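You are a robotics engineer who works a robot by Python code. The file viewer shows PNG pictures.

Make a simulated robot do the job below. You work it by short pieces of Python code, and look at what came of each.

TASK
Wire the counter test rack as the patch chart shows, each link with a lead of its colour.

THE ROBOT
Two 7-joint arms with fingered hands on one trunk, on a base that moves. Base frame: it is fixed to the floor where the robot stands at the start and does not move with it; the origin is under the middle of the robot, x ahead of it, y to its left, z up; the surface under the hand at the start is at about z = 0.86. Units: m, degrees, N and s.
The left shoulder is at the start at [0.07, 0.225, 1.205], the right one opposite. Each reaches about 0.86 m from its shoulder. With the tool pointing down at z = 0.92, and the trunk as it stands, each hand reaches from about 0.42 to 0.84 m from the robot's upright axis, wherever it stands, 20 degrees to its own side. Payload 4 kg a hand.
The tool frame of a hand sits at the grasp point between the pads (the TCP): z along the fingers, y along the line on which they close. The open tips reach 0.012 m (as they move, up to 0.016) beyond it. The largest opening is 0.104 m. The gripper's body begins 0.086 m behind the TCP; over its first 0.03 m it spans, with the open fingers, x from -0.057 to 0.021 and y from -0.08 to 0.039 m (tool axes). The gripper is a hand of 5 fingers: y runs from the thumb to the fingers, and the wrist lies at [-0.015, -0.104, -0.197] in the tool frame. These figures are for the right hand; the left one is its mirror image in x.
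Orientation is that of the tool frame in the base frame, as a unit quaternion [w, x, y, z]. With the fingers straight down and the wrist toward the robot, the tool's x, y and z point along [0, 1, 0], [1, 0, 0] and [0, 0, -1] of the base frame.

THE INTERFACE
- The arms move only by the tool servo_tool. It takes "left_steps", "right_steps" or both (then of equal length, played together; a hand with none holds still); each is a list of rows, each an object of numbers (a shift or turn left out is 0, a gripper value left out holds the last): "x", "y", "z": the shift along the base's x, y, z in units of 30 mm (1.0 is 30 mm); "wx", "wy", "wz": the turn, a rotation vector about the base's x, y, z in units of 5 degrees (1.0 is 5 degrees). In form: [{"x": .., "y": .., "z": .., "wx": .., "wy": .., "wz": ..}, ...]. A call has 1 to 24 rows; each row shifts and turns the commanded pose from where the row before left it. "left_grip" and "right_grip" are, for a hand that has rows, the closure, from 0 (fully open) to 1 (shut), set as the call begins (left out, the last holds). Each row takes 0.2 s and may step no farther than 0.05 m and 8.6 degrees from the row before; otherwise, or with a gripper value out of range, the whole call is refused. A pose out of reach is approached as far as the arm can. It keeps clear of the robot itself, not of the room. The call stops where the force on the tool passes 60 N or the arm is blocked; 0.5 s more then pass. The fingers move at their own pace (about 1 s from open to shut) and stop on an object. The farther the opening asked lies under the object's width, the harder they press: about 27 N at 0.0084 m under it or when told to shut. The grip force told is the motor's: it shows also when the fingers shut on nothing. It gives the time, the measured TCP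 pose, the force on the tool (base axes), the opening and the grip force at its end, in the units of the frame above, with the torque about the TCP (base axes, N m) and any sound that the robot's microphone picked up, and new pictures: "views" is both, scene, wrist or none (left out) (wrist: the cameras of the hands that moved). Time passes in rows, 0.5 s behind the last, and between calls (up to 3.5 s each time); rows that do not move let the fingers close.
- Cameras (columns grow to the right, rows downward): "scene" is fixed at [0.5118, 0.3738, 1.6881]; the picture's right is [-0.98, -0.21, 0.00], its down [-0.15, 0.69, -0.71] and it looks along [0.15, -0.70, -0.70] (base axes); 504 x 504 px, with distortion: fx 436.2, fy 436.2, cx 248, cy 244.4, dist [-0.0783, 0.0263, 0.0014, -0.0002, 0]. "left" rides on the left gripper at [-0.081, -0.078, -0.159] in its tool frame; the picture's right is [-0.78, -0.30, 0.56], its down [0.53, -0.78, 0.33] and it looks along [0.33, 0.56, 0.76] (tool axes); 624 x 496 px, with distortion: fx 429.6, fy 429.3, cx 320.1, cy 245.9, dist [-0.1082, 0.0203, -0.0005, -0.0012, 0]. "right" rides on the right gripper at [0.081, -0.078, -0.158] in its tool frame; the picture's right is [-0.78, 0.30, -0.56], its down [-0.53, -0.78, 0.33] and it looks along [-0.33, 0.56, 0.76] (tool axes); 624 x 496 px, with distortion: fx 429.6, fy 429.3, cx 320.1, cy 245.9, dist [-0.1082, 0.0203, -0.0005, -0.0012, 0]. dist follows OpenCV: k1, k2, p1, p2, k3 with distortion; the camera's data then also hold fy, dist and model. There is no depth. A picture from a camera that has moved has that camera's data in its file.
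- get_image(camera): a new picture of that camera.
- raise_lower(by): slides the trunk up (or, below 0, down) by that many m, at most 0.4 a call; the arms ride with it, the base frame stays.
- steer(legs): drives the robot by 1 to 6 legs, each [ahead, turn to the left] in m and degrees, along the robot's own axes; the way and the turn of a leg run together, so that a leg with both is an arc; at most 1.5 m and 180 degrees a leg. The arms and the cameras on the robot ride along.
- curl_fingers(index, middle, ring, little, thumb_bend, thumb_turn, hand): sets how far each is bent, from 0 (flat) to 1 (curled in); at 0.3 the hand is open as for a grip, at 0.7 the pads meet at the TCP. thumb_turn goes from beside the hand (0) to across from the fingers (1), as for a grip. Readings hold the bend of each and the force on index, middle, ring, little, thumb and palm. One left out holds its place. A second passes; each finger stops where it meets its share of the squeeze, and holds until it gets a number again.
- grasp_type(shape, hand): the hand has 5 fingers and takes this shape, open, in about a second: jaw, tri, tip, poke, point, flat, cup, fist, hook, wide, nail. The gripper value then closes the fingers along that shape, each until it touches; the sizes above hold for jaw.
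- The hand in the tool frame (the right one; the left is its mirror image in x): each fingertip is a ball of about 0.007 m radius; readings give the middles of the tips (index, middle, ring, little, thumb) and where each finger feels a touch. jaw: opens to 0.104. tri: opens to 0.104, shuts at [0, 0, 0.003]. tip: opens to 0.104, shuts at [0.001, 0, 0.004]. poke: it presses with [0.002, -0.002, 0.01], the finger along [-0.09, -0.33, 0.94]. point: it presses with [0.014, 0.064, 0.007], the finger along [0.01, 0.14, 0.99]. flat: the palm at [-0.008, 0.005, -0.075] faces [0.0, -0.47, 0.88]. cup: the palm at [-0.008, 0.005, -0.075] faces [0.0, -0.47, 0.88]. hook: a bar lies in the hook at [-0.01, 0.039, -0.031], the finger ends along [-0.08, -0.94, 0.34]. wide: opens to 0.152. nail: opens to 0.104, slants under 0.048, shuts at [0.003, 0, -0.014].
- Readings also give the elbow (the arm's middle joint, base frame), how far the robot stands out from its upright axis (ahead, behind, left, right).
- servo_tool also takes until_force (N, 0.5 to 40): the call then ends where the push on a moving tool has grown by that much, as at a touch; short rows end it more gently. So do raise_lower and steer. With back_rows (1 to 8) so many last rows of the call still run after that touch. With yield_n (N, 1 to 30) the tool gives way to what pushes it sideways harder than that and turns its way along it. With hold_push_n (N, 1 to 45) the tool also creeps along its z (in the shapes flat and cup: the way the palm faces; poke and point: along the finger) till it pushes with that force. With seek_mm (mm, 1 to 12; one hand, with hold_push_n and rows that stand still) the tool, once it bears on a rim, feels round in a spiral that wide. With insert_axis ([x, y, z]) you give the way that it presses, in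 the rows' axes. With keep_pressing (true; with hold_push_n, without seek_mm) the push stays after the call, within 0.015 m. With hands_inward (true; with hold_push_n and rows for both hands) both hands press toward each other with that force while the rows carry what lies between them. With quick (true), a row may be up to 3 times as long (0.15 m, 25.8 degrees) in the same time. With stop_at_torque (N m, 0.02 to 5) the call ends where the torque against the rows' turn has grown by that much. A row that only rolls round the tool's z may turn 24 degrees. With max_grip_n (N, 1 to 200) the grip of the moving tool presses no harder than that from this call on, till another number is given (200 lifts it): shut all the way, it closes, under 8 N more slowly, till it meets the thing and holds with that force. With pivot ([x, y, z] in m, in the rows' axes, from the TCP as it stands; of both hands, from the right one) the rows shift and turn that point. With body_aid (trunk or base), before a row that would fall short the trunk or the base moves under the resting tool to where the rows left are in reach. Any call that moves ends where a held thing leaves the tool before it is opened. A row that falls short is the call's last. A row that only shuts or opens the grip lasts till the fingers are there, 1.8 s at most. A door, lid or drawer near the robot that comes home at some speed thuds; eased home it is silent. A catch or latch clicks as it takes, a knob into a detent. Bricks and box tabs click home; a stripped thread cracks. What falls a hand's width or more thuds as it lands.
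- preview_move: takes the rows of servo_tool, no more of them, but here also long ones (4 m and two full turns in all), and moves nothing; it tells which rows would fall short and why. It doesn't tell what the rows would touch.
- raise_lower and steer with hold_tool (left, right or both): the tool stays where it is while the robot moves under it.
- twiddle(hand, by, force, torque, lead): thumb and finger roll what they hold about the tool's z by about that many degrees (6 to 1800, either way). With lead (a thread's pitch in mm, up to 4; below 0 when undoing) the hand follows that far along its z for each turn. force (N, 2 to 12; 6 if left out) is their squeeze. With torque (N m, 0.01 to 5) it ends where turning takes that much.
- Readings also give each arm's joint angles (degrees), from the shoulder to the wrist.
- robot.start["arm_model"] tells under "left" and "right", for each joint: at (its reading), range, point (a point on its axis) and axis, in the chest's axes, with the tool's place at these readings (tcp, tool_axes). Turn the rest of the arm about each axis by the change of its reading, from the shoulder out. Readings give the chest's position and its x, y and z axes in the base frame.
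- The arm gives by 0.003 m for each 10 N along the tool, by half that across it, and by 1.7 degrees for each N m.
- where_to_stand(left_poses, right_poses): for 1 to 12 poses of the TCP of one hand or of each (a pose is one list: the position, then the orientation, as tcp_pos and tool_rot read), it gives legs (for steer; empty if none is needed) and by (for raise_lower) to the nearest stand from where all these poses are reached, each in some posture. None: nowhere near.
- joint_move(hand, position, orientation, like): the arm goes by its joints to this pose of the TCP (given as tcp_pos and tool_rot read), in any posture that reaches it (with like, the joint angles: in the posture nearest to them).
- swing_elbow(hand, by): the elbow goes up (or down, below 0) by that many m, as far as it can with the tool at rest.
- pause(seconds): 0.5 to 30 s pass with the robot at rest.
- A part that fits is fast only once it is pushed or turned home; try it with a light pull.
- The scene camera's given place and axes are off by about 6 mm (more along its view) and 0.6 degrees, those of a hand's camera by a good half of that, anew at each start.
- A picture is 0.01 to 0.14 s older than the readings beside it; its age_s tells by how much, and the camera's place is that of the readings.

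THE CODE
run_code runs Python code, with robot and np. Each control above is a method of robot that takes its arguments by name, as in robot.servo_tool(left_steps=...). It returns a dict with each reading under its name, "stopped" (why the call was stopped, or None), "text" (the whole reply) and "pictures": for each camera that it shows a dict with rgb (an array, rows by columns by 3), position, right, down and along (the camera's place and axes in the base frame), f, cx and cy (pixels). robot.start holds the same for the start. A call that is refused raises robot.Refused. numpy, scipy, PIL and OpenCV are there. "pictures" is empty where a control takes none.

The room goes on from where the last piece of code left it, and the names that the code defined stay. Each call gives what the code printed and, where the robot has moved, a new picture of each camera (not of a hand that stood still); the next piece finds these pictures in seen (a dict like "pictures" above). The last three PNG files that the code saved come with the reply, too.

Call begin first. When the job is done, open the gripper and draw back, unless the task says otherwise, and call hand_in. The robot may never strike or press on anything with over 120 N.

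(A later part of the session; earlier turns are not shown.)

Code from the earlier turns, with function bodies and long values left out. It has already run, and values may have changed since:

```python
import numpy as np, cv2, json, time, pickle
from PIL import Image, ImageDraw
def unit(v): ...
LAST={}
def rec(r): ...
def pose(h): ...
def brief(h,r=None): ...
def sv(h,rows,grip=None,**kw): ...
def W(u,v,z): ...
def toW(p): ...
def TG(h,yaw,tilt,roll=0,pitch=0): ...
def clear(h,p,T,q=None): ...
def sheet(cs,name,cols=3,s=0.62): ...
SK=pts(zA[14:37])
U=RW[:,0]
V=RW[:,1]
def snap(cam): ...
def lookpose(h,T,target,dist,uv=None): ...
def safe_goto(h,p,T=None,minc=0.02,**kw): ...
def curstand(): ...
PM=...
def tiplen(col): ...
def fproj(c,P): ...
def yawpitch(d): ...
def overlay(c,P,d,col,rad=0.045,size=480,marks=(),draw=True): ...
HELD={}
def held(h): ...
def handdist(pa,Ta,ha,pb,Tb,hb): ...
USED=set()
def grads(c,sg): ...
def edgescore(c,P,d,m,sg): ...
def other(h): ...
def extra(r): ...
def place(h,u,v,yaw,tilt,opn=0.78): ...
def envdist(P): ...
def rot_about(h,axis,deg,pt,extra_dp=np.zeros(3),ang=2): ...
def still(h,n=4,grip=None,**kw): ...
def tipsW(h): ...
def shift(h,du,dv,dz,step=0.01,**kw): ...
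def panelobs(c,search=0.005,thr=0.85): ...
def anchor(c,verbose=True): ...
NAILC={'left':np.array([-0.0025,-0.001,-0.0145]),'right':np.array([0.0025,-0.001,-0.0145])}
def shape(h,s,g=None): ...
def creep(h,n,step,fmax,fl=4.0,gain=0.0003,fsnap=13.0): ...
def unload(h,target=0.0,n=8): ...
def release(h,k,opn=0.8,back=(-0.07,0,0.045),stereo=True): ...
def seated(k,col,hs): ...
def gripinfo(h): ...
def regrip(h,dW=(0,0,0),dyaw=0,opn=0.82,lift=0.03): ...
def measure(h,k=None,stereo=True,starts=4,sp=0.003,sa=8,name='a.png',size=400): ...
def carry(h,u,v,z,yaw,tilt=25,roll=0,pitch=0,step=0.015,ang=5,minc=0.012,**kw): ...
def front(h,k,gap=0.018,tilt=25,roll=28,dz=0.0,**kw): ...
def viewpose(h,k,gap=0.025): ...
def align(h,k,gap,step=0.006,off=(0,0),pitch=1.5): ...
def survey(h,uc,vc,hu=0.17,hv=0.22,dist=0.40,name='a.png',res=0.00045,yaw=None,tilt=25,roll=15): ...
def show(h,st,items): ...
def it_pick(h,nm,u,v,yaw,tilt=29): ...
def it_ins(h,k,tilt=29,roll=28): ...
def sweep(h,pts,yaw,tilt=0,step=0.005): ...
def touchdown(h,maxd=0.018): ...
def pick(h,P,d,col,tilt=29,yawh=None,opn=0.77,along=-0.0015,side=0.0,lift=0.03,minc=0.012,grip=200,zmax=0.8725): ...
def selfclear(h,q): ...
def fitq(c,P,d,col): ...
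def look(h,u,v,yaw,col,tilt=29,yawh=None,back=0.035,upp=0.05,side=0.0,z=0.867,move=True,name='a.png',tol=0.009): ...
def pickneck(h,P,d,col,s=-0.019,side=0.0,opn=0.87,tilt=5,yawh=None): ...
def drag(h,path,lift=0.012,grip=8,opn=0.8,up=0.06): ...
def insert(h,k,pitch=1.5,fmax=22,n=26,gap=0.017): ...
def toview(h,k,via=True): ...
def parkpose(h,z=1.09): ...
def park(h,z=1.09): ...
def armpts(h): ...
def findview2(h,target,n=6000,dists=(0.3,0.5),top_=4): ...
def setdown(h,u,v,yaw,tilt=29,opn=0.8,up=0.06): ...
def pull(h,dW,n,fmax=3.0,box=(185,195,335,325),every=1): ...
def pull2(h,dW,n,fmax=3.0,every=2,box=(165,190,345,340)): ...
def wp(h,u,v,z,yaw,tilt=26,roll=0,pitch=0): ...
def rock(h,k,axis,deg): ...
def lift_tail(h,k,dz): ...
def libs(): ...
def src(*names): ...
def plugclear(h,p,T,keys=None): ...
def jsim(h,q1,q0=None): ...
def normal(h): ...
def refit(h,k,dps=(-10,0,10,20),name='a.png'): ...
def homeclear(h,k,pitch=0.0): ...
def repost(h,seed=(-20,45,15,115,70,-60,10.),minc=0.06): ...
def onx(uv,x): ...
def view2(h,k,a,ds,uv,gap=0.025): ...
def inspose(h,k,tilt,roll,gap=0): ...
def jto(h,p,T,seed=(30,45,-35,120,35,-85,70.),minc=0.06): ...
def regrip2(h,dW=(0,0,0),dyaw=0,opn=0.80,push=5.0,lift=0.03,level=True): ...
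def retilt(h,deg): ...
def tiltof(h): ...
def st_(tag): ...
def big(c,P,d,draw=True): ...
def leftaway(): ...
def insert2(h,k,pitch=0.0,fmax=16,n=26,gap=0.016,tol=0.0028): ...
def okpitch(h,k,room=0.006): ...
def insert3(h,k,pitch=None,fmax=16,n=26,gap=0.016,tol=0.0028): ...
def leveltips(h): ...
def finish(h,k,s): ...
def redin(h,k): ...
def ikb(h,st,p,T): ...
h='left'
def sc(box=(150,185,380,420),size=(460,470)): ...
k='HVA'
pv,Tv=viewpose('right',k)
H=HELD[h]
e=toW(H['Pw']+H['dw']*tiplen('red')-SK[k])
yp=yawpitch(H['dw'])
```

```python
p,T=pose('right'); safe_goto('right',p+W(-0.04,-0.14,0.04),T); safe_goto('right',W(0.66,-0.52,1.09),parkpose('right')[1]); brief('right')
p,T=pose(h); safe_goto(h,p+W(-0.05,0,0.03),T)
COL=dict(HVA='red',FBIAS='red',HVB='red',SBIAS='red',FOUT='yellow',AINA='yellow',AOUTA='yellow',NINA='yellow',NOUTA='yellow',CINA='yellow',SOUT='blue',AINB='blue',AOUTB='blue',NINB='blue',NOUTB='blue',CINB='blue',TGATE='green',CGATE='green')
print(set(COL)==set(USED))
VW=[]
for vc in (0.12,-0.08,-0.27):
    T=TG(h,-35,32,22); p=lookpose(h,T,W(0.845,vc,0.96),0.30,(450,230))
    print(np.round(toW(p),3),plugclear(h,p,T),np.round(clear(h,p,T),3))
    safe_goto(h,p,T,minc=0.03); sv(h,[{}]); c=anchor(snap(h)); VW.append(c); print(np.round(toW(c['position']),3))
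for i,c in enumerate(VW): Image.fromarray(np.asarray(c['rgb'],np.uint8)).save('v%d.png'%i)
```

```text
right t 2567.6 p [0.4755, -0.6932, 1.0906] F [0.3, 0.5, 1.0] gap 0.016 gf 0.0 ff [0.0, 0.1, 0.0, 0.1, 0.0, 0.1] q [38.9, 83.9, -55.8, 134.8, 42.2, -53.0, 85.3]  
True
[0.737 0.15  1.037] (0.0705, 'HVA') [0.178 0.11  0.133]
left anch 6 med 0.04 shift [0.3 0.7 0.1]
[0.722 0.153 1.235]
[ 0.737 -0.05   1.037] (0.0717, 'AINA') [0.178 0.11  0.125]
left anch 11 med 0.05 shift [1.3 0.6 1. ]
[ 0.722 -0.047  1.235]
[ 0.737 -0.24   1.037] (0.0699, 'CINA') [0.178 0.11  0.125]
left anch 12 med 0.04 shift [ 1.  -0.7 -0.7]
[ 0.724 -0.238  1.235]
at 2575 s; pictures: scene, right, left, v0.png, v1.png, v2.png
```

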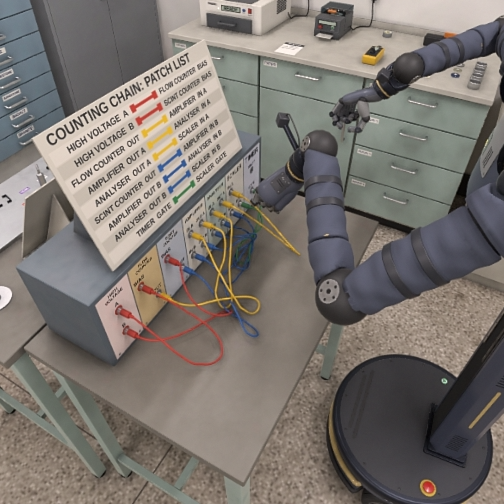

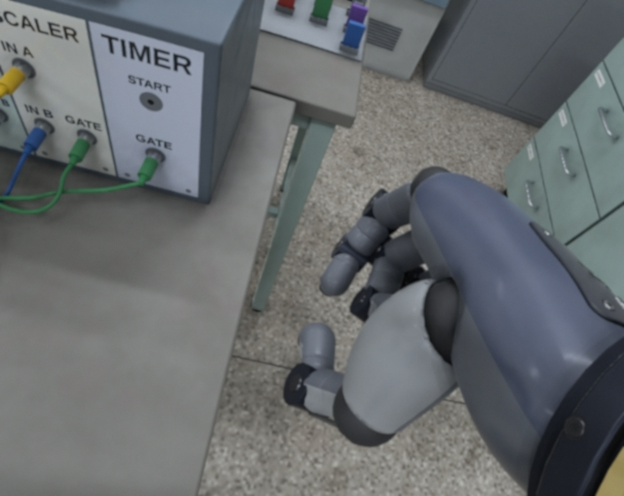

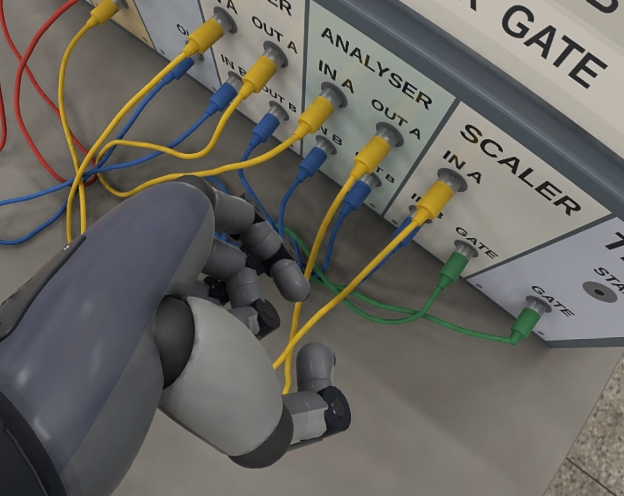

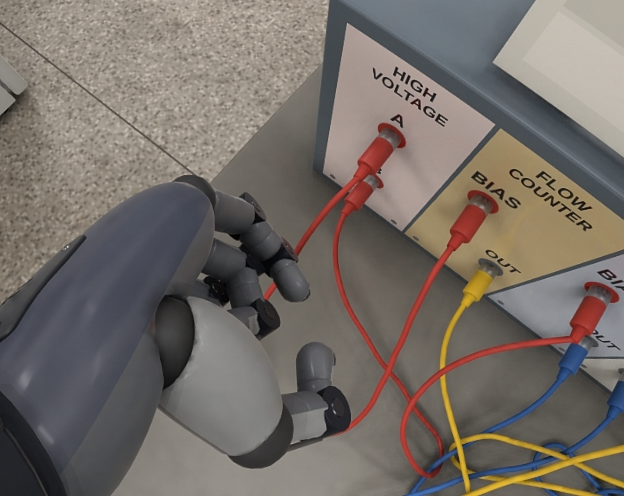

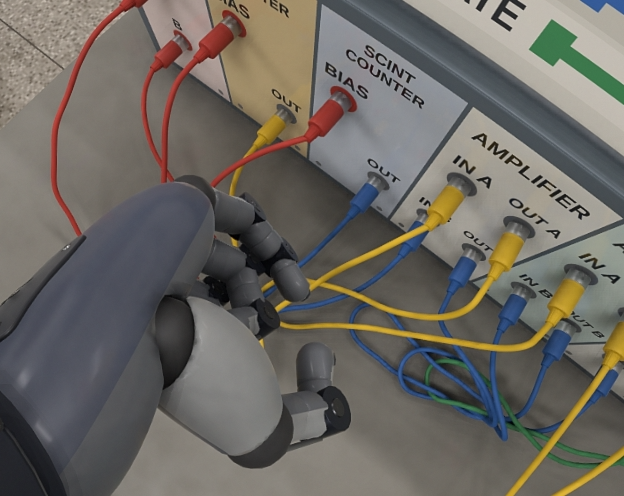

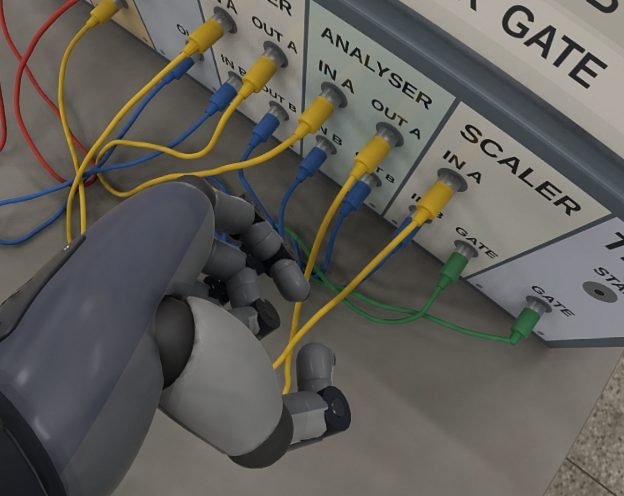

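```python
T=TG(h,-35,32,22); p=lookpose(h,T,W(0.845,-0.37,0.96),0.30,(450,230)); print(handdist(p,T,h,*pose('right'),'right'))
try:
    safe_goto(h,p,T,minc=0.03); sv(h,[{}]); VW.append(anchor(snap(h)))
except RuntimeError as e: print(str(e)[:200])
pickv=dict(HVA=0,FBIAS=0,HVB=1,SBIAS=1,FOUT=0,SOUT=1,AINA=1,AINB=2,AOUTA=1,AOUTB=2,NINA=2,NINB=2,NOUTA=2,NOUTB=1,CINA=2,CINB=len(VW)-1,CGATE=2,TGATE=len(VW)-1)
ims=[]
for k_,i in pickv.items():
    c=VW[i]; m=PM['r' if COL[k_]=='red' else 's']; ss=np.arange(0.013,0.030,0.00025)
    e=[max(edgescore(c,SK[k_]-U*s+V*dv,U,m,0.7) for dv in (-0.0007,0,0.0007)) for s in ss]; s=ss[int(np.argmax(e))]
    im=Image.fromarray(overlay(c,SK[k_]-U*0.018,U,COL[k_] if COL[k_]!='red' else 'yellow',0.03,200,draw=False)); ImageDraw.Draw(im).text((4,4),'%s %.1f'%(k_,s*1000),fill=(255,255,255)); ims.append(np.array(im))
    print(k_,round(s*1000,1),end='; ')
sheet(ims,'a.png',6,1)
```

```text
0.11889132238187534
left anch 11 med 0.05 shift [ 0.7  0.1 -0.8]
HVA 18.5; FBIAS 18.3; HVB 18.5; SBIAS 18.5; FOUT 16.0; SOUT 19.3; AINA 14.8; AINB 19.0; AOUTA 19.3; AOUTB 15.3; NINA 19.5; NINB 15.8; NOUTA 19.0; NOUTB 19.3; CINA 25.8; CINB 15.5; CGATE 19.3; TGATE 16.0;
at 2577 s; pictures: scene, left, a.png
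```

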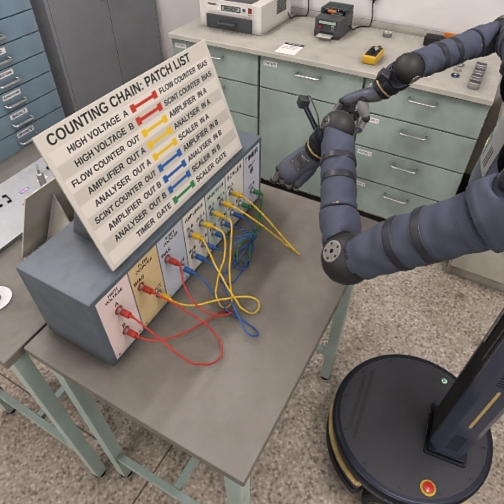

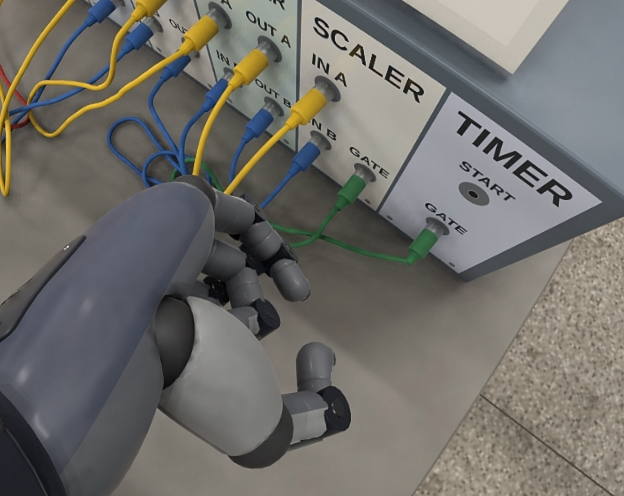

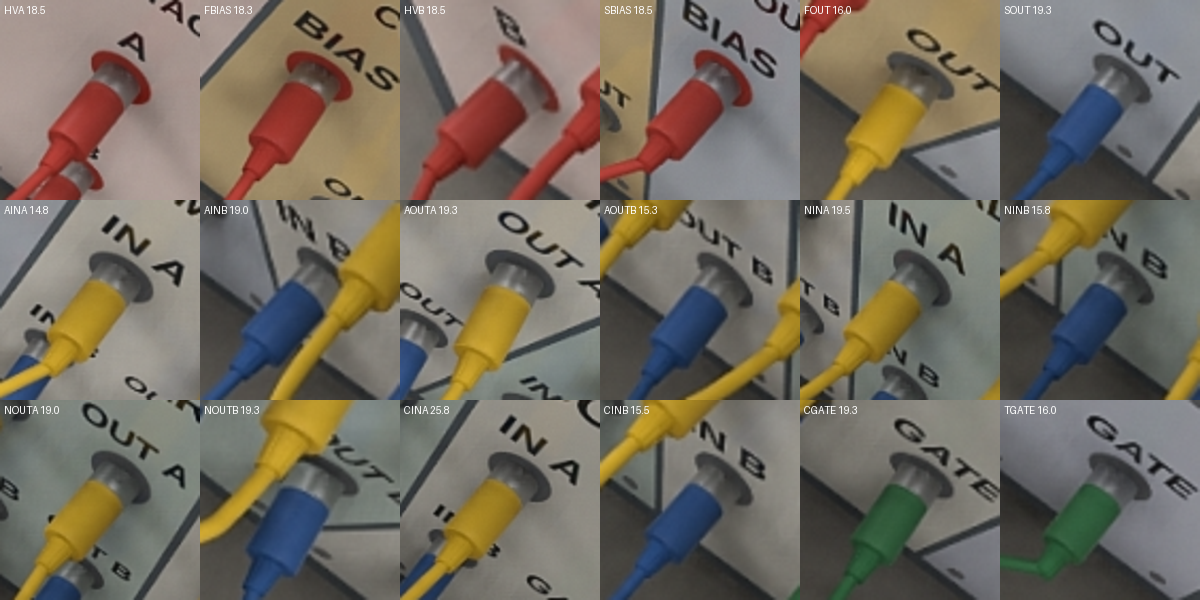

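```python
from scipy.ndimage import map_coordinates
def bodyfront(c,k_):
    # follow the plug's side that faces the camera; find where the metal collar ends and the coloured body begins
    n=c['position']-SK[k_]; n=unit(n-U*(n@U)); ss=np.arange(0.002,0.022,0.0001)
    uv=fproj(c,np.array([SK[k_]-U*s+n*0.0068 for s in ss])); im=np.asarray(c['rgb'],float)
    px=np.array([map_coordinates(im[...,j],[uv[:,1],uv[:,0]],order=1) for j in range(3)]).T
    sat=(px.max(1)-px.min(1))/(px.max(1)+1); th=(np.median(sat[-50:])+sat[:60].min())/2
    return ss[np.where(sat<th)[0].max()]*1000
for k_,i in pickv.items(): print(k_,round(bodyfront(VW[i],k_),1),end='; ')
print('| CINA again',round(bodyfront(VW[3],'CINA'),1))
c=snap('scene'); Image.fromarray(np.asarray(c['rgb'],np.uint8)).crop((25,30,305,380)).resize((980,1225),Image.LANCZOS).save('a.png')
```

```text
HVA 8.4; FBIAS 8.2; HVB 8.2; SBIAS 8.3; FOUT 8.4; SOUT 9.0; AINA 7.9; AINB 8.9; AOUTA 9.1; AOUTB 8.6; NINA 9.1; NINB 8.2; NOUTA 8.7; NOUTB 9.4; CINA 8.3; CINB 9.0; CGATE 8.8; TGATE 9.5; | CINA again 8.5
at 2577 s; pictures: a.png
```

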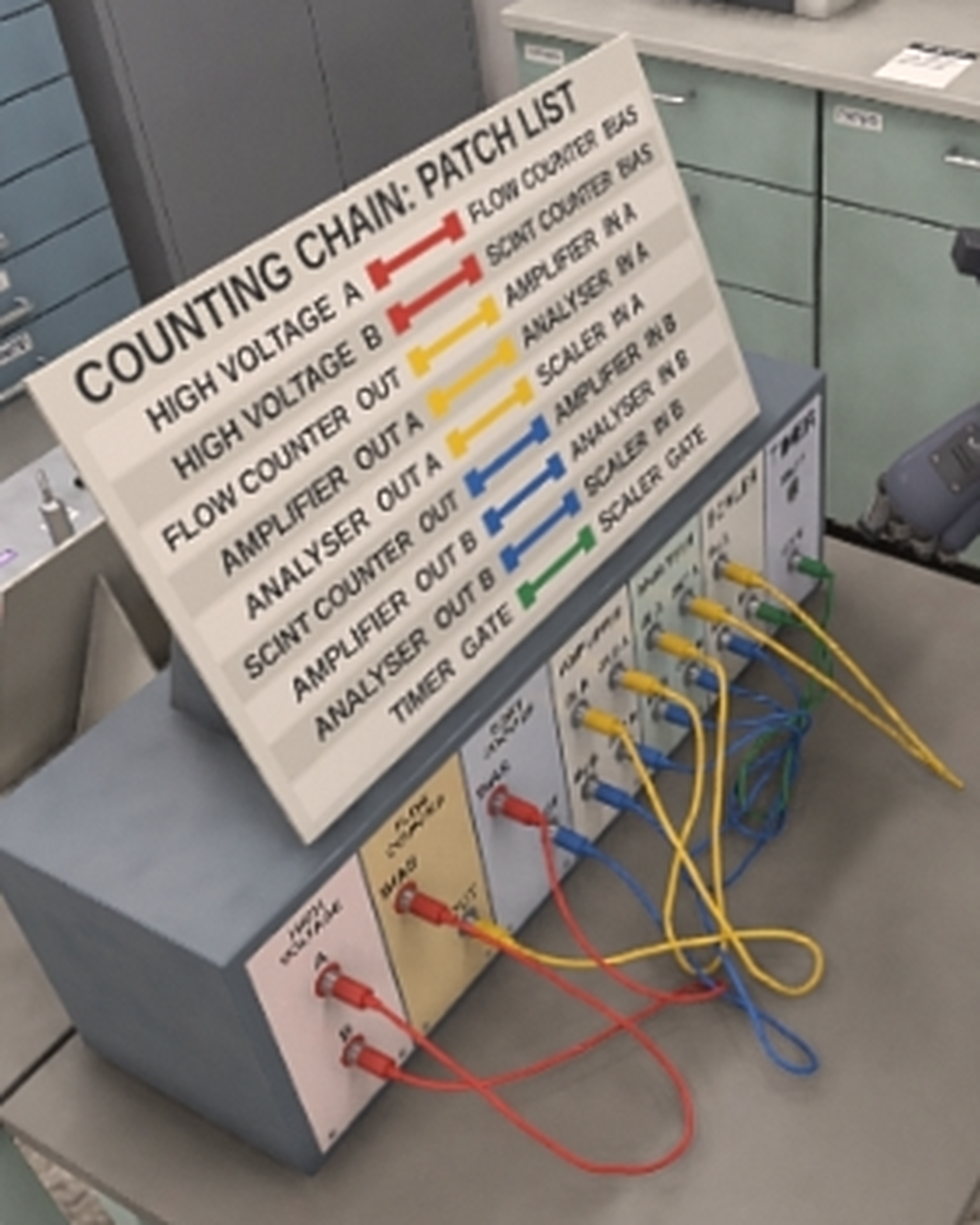

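```python
p,T=pose('left'); safe_goto('left',p+W(-0.06,0.10,0.05),T); jto('left',*parkpose('left')); jto('right',*parkpose('right'))
r=rec(robot.steer(legs=[[-0.18,0]])); print(r['stopped'],np.round(curstand(),3))
for x in ('left','right'):
    shape(x,'jaw'); sv(x,[{}]*2,0.0); brief(x)
rec(robot.pause(seconds=3))
c=snap('scene'); Image.fromarray(np.asarray(c['rgb'],np.uint8)).crop((90,160,330,400)).resize((840,840),Image.LANCZOS).save('a.png')
```

```text
to [ 23.  53. -30. 133.  34. -81.  74.] 0.0001 11 (array([0.202, 0.171, 0.185]), array([ 0.65, -0.24,  1.07]), array([ 0.68, -0.04,  1.09]))
left t 2580.2 p [0.6088, -0.2377, 1.0894] F [-0.3, -0.9, 0.3] gap 0.0212 gf 0.0 ff [0.1, 0.0, 0.0, 0.0, 0.0, 0.0] q [22.0, 51.9, -29.5, 132.8, 33.4, -80.8, 73.2]  
to [ 22.  53. -30. 133.  34. -80.  74.] 0.0001 11 (array([0.245, 0.163, 0.211]), array([ 0.66, -0.52,  1.09]), array([ 0.68, -0.44,  1.09]))
right t 2582.0 p [0.5212, -0.6269, 1.091] F [0.0, 0.3, -0.3] gap 0.016 gf 0.0 ff [0.1, 0.0, 0.0, 0.0, 0.1, 0.1] q [22.0, 52.1, -29.4, 132.9, 33.5, -80.8, 72.8]  
None [ 0.024 -0.297  4.705  1.356]
left t 2585.3 p [0.4346, -0.1977, 1.0894] F [-0.4, -0.8, 0.7] gap 0.1022 gf 0.1 ff [0.0, 0.1, 0.0, 0.1, 0.0, 0.1] q [22.1, 52.0, -29.5, 132.8, 33.6, -80.8, 73.1]  
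right t 2586.9 p [0.3475, -0.5888, 1.0886] F [-0.1, -0.8, -0.8] gap 0.0966 gf 0.2 ff [0.1, 0.0, 0.0, 0.0, 0.1, 0.0] q [22.0, 52.1, -29.4, 132.9, 33.5, -80.7, 72.9]
at 2590 s; pictures: scene, right, left, a.png
```

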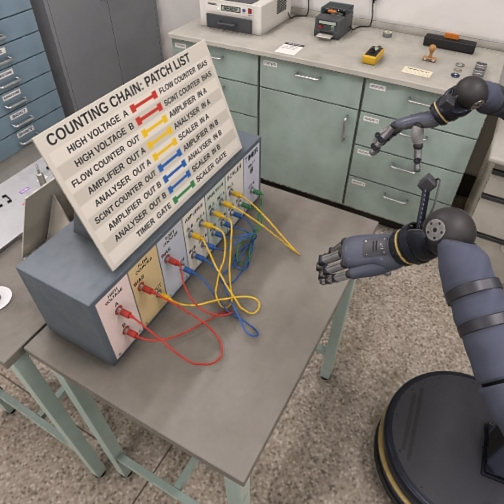

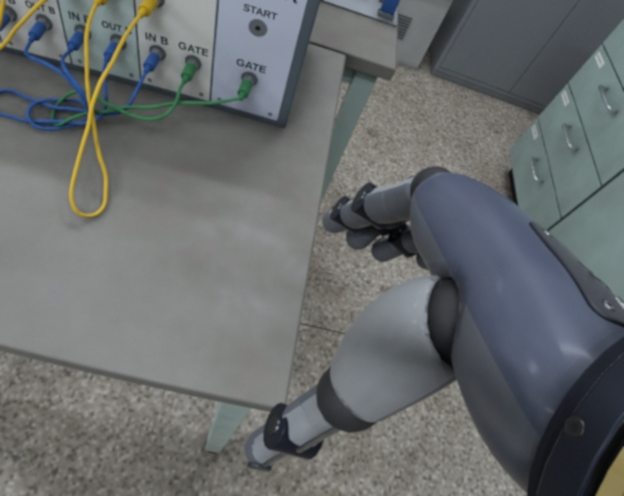

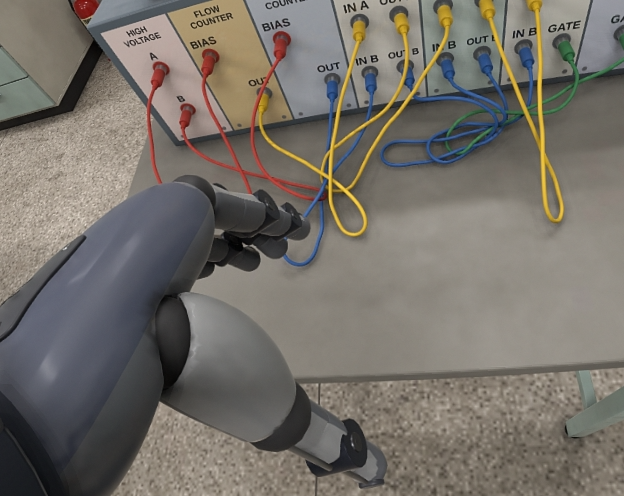

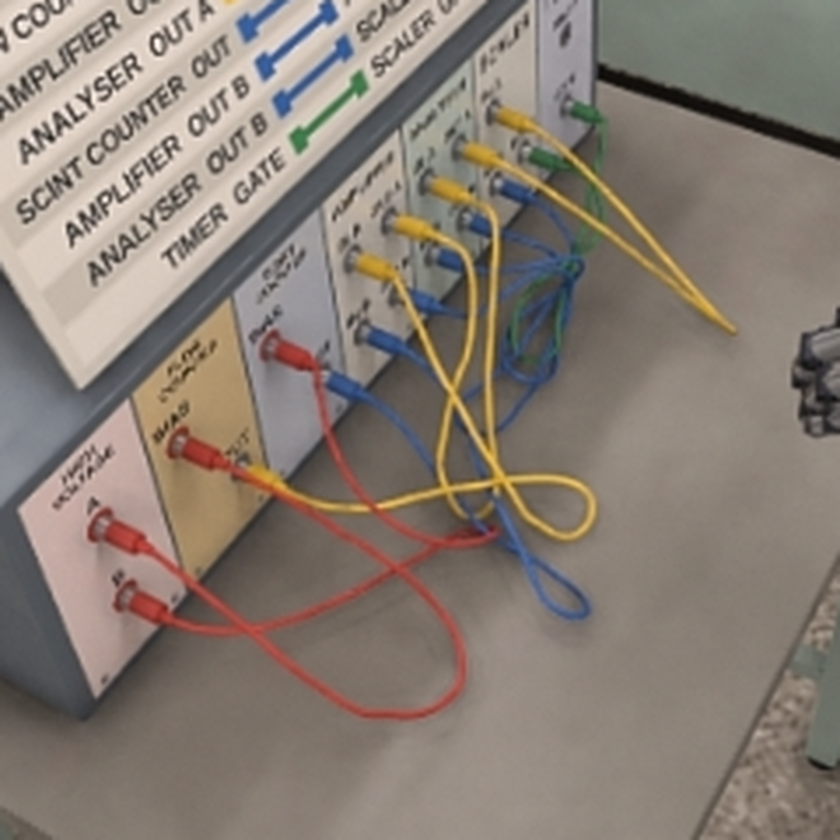

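Request:
hand_in()

```text
Handed in.
```

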